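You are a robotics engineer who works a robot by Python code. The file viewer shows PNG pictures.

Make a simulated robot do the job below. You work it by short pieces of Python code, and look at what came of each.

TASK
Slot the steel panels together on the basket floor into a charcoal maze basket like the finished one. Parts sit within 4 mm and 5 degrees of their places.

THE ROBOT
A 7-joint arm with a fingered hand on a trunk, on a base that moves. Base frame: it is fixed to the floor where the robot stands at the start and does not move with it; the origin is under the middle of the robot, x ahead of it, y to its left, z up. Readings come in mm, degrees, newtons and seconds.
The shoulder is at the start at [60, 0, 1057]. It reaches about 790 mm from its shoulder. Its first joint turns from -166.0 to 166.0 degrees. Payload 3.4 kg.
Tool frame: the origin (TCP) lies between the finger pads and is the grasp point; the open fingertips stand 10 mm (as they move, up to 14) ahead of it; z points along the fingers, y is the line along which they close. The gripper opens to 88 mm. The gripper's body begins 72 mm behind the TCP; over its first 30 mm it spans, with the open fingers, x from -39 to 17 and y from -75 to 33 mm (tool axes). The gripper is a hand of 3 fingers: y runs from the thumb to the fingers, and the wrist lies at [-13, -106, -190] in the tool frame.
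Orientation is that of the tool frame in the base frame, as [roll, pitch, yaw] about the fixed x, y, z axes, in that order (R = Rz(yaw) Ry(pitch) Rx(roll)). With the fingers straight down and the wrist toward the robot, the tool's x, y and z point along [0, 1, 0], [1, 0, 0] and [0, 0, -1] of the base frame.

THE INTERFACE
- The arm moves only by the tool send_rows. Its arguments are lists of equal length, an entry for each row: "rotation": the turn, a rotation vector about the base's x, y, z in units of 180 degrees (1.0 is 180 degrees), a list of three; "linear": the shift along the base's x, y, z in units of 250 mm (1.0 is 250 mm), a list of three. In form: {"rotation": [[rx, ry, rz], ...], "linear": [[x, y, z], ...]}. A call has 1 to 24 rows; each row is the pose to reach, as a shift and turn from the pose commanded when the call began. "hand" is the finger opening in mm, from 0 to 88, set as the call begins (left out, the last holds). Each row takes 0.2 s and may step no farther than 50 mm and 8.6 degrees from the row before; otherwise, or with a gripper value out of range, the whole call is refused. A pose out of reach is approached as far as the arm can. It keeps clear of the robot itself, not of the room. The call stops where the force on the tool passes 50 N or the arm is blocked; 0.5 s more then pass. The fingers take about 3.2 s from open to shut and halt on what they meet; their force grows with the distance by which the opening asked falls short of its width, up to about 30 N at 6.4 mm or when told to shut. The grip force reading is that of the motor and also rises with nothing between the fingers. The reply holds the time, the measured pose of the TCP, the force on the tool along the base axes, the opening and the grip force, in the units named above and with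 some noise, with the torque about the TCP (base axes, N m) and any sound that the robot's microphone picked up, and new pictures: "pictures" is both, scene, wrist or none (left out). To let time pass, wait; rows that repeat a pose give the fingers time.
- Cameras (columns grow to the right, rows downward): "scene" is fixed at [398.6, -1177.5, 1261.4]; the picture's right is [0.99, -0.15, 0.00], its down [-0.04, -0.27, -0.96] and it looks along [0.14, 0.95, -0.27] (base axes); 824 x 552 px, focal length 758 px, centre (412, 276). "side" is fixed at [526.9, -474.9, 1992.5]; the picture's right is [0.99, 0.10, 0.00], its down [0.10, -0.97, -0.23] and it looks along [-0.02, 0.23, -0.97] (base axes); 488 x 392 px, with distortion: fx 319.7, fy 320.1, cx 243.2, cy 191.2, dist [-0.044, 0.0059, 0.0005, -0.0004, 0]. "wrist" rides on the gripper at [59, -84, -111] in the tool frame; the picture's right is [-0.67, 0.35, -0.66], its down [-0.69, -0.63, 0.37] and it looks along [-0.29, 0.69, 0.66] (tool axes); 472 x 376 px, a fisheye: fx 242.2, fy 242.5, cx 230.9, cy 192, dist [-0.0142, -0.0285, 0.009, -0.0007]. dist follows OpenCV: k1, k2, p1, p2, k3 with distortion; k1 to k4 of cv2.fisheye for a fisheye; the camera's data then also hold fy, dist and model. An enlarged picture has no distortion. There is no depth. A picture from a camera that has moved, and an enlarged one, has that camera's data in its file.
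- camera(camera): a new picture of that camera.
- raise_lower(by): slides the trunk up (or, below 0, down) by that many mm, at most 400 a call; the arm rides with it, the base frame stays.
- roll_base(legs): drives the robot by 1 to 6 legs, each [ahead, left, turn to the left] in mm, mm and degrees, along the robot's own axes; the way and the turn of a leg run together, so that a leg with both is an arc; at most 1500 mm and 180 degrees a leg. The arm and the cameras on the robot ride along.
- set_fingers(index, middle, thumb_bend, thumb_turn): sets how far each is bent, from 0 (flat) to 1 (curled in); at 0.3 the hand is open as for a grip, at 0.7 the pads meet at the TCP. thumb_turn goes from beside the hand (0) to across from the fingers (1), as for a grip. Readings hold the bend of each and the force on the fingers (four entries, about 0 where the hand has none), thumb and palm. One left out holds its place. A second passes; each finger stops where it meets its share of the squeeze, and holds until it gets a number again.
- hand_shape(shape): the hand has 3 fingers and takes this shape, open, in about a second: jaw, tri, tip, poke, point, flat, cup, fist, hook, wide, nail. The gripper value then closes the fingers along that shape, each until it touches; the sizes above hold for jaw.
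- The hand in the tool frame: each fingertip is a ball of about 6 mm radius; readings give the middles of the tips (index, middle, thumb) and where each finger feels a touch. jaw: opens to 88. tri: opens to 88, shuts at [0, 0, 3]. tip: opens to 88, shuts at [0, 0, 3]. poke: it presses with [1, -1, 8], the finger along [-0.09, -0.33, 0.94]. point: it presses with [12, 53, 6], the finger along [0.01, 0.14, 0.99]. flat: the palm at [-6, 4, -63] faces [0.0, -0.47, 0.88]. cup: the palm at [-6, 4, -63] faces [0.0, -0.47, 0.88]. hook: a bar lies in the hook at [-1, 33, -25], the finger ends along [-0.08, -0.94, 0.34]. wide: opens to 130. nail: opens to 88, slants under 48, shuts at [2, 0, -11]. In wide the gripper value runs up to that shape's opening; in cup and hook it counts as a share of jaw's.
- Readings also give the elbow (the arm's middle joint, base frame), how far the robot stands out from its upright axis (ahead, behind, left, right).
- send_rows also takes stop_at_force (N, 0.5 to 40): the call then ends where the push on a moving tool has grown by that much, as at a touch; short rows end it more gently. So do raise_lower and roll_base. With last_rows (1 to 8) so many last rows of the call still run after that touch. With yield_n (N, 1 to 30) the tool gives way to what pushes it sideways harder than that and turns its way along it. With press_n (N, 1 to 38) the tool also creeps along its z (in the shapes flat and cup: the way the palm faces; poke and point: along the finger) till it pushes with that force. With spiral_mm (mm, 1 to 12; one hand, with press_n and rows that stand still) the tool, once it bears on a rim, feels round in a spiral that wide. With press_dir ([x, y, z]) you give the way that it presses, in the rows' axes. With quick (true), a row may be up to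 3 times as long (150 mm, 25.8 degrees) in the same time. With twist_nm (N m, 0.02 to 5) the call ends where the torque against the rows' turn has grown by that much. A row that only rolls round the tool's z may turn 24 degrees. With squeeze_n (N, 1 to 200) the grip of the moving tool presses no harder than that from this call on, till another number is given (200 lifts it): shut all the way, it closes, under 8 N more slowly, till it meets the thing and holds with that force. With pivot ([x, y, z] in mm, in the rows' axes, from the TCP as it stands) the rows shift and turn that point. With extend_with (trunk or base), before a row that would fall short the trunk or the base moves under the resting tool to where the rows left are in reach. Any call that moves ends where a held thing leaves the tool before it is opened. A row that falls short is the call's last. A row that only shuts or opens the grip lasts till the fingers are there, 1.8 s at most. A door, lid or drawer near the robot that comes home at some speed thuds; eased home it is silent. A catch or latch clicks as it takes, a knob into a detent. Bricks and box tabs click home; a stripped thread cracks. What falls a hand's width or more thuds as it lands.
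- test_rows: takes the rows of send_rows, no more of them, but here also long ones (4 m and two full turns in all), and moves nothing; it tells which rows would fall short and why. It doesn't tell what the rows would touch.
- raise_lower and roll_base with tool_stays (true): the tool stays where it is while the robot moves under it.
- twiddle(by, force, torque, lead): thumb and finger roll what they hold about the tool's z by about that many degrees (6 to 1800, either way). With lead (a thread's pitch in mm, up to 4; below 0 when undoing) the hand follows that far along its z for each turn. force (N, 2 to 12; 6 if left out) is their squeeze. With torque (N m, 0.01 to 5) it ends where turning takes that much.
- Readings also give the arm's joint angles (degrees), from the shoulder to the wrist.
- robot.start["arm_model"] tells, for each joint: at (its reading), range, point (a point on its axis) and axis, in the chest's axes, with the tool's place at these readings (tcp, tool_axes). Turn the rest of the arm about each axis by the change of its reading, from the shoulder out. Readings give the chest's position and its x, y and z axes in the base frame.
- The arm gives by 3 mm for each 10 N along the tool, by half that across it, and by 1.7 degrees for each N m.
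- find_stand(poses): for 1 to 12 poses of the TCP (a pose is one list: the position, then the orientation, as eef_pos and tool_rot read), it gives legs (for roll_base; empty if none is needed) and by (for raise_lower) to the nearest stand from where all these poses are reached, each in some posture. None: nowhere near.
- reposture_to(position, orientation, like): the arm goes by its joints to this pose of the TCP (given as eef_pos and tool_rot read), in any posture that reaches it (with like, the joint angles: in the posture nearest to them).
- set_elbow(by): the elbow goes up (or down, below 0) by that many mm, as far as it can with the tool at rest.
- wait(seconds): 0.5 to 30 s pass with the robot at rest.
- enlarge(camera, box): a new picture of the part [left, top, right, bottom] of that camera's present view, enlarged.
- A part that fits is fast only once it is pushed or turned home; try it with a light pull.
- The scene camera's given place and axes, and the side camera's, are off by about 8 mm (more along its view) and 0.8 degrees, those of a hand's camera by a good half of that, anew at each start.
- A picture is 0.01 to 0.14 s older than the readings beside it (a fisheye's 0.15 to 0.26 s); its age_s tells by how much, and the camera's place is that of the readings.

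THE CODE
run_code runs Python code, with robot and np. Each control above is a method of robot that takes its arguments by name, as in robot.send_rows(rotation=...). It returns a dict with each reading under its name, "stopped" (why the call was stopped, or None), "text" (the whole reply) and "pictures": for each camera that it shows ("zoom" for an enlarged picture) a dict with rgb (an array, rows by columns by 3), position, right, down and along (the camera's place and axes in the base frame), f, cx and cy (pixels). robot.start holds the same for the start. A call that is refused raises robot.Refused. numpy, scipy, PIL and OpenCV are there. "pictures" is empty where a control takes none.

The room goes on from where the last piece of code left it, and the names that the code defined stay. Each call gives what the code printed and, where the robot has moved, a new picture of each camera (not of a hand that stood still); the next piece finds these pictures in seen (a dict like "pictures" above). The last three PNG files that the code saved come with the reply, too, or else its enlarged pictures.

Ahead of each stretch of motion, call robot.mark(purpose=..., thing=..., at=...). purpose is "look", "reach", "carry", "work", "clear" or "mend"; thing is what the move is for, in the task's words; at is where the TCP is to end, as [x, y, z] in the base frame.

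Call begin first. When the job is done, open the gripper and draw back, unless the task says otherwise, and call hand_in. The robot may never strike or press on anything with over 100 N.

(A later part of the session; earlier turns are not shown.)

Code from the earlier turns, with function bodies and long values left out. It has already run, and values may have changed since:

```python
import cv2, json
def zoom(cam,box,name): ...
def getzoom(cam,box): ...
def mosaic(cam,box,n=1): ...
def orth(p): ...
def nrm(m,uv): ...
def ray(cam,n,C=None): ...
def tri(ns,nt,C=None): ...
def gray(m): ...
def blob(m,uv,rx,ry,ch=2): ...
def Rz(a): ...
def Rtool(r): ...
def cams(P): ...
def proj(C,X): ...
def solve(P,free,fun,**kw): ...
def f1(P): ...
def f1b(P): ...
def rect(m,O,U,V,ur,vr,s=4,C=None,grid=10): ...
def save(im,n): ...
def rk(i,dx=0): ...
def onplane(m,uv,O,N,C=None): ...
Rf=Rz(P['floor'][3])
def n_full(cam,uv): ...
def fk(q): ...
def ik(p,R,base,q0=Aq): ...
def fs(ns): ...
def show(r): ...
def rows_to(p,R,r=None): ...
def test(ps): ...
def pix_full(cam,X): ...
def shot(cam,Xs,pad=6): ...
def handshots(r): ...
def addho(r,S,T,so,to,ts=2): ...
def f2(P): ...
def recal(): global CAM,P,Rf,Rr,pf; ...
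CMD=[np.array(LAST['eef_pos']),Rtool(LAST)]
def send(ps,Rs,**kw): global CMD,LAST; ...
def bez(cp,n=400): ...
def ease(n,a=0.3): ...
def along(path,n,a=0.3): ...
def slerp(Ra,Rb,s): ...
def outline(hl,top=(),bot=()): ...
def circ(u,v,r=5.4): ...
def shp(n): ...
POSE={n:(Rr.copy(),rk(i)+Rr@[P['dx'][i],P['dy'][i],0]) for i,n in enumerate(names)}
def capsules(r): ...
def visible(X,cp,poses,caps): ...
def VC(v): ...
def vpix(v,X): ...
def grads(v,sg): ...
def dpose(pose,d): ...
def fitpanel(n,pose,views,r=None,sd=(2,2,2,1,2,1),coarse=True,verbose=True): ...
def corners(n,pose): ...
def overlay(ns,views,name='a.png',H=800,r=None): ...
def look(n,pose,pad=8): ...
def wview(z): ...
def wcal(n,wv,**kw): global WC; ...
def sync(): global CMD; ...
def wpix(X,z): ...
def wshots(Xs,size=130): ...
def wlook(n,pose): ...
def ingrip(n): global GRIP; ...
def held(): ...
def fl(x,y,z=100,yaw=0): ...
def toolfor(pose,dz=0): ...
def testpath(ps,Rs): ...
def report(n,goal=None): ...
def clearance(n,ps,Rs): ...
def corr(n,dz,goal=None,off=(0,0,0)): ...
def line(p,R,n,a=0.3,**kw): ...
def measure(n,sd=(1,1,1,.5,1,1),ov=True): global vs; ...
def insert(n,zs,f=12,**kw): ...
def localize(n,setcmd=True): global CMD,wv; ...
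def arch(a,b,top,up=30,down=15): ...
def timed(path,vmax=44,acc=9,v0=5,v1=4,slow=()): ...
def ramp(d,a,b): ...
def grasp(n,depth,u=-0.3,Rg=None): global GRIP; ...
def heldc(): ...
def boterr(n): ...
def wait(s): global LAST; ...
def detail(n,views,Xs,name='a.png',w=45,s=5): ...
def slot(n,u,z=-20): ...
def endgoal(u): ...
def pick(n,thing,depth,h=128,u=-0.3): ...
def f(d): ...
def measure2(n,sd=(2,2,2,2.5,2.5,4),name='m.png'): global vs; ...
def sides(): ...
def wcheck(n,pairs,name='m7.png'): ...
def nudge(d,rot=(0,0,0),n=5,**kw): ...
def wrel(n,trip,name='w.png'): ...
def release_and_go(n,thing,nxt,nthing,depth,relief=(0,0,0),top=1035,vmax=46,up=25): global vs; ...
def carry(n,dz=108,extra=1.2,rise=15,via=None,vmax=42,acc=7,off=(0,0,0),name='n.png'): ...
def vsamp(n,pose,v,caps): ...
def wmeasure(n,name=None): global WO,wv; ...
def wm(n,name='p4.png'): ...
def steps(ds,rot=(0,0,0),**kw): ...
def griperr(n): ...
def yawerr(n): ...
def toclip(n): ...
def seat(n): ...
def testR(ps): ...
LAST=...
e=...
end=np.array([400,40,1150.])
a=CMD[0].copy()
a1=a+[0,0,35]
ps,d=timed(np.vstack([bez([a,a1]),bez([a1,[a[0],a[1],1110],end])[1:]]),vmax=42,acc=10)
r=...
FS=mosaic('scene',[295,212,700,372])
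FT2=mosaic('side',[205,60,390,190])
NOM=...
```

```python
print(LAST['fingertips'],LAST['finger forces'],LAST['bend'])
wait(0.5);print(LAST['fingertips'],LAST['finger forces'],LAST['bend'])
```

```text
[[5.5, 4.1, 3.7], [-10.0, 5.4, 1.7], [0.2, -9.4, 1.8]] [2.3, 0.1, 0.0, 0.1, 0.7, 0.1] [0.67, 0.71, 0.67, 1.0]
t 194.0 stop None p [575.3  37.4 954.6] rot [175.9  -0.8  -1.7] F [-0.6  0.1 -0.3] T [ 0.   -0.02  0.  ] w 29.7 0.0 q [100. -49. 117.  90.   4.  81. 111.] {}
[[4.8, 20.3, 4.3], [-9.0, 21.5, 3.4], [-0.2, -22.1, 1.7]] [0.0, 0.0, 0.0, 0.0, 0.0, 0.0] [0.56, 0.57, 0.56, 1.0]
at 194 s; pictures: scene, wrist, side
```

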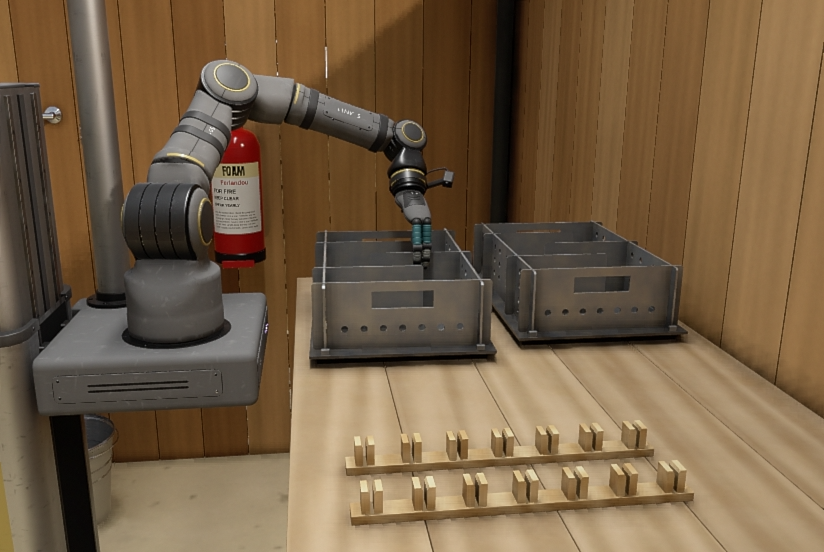

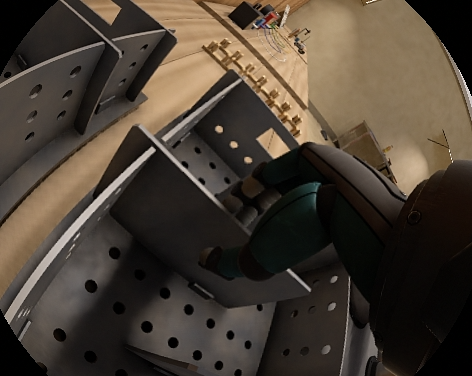

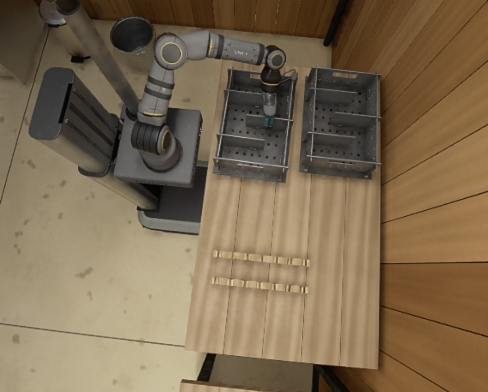

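```python
for end in (np.array([400,40,1150.]),np.array([400,0,1120.])):
    a=CMD[0].copy();a1=a+[0,0,35]
    ps,d=timed(np.vstack([bez([a,a1]),bez([a1,[a[0],a[1],1100],end])[1:]]),vmax=42,acc=10)
    if testpath(ps,[CMD[1]]*len(ps)):
        robot.mark(purpose='clear',thing='third baffle steel panel',at=end.tolist())
        r=send(ps,[CMD[1]]*len(ps),hand=88);break
FS=mosaic('scene',[295,212,700,372]);FT2=mosaic('side',[205,60,390,190])
for n in NOM: POSE[n]=fitpanel(n,NOM[n],[FS,FT2],sd=(.8,.8,.8,.3,.4,.3))
save(cv2.resize(FS['rgb'],None,fx=0.7,fy=0.7,interpolation=cv2.INTER_AREA),'f3.png');save(FT2['rgb'],'f4.png')
```

```text
every row is in reach max step 39.3
t 197.3 stop None p [ 399.8   40.  1149.1] rot [176.   -0.5  -1.6] F [-0.6 -0.7 -0.3] T [0.03 0.05 0.02] w 86.9 0.1 q [ 32. -24.  69.  99. -13. 112. 120.] {}
s1 d [-0.33  0.14  0.1   0.01  0.03 -0.01] sd [0.02 0.13 0.09 0.03 0.03 0.01] [('scene', 387, 496), ('side', 554, 804)]
s2 d [ 0.21 -0.49 -0.03  0.01  0.12  0.06] sd [0.03 0.17 0.06 0.02 0.05 0.01] [('scene', 431, 464), ('side', 503, 799)]
e2 d [-0.38 -0.05  0.1  -0.04  0.14 -0.28] sd [0.05 0.06 0.04 0.03 0.06 0.04] [('scene', 161, 272), ('side', 613, 674)]
e1 d [-0.53 -0.1   0.02 -0.01  0.15 -0.27] sd [0.04 0.03 0.02 0.02 0.05 0.03] [('scene', 606, 708), ('side', 592, 661)]
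b3 d [-0.08  0.69  0.12  0.01  0.15  0.06] sd [0.07 0.07 0.05 0.06 0.08 0.08] [('scene', 87, 165), ('side', 272, 298)]
b2 d [-0.41  0.72  0.08  0.    0.09 -0.13] sd [0.06 0.07 0.03 0.04 0.06 0.07] [('scene', 167, 194), ('side', 268, 280)]
b1 d [ 0.39  0.62  0.09 -0.   -0.05  0.05] sd [0.06 0.07 0.05 0.05 0.07 0.07] [('scene', 94, 165), ('side', 260, 280)]
at 197 s; pictures: scene, wrist, side, f3.png, f4.png
```

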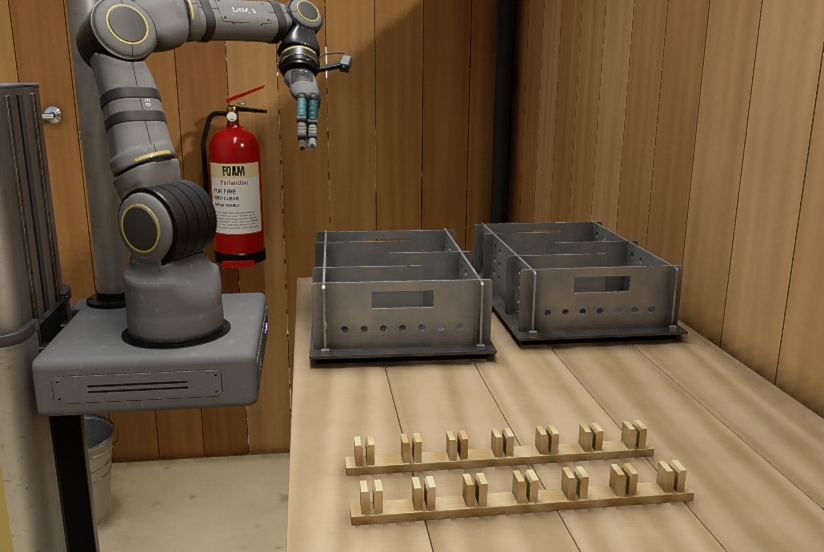

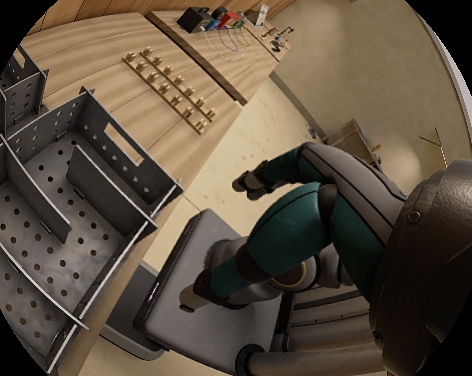

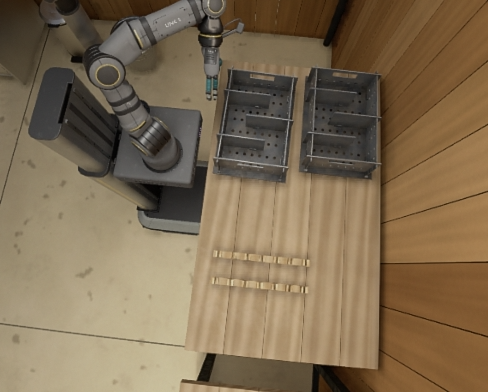

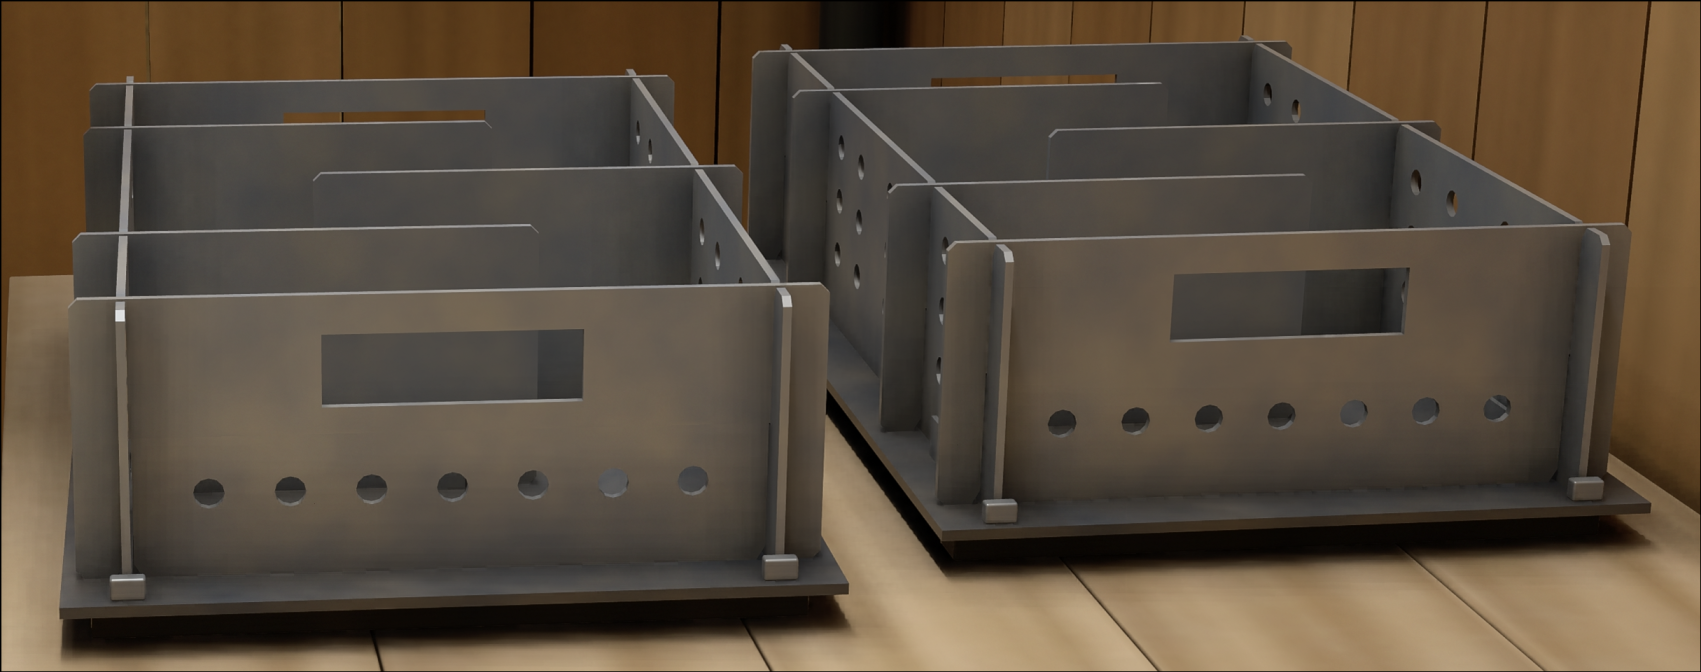

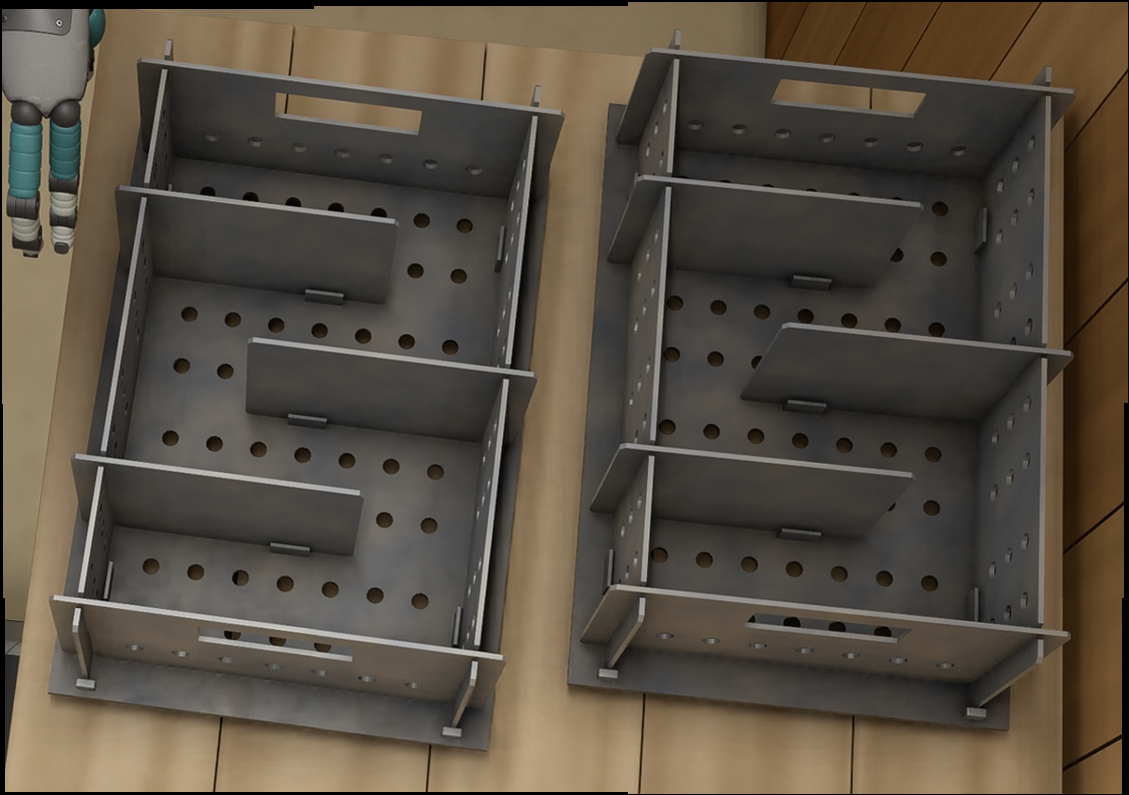

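Request:
hand_in()

```text
Handed in.
```

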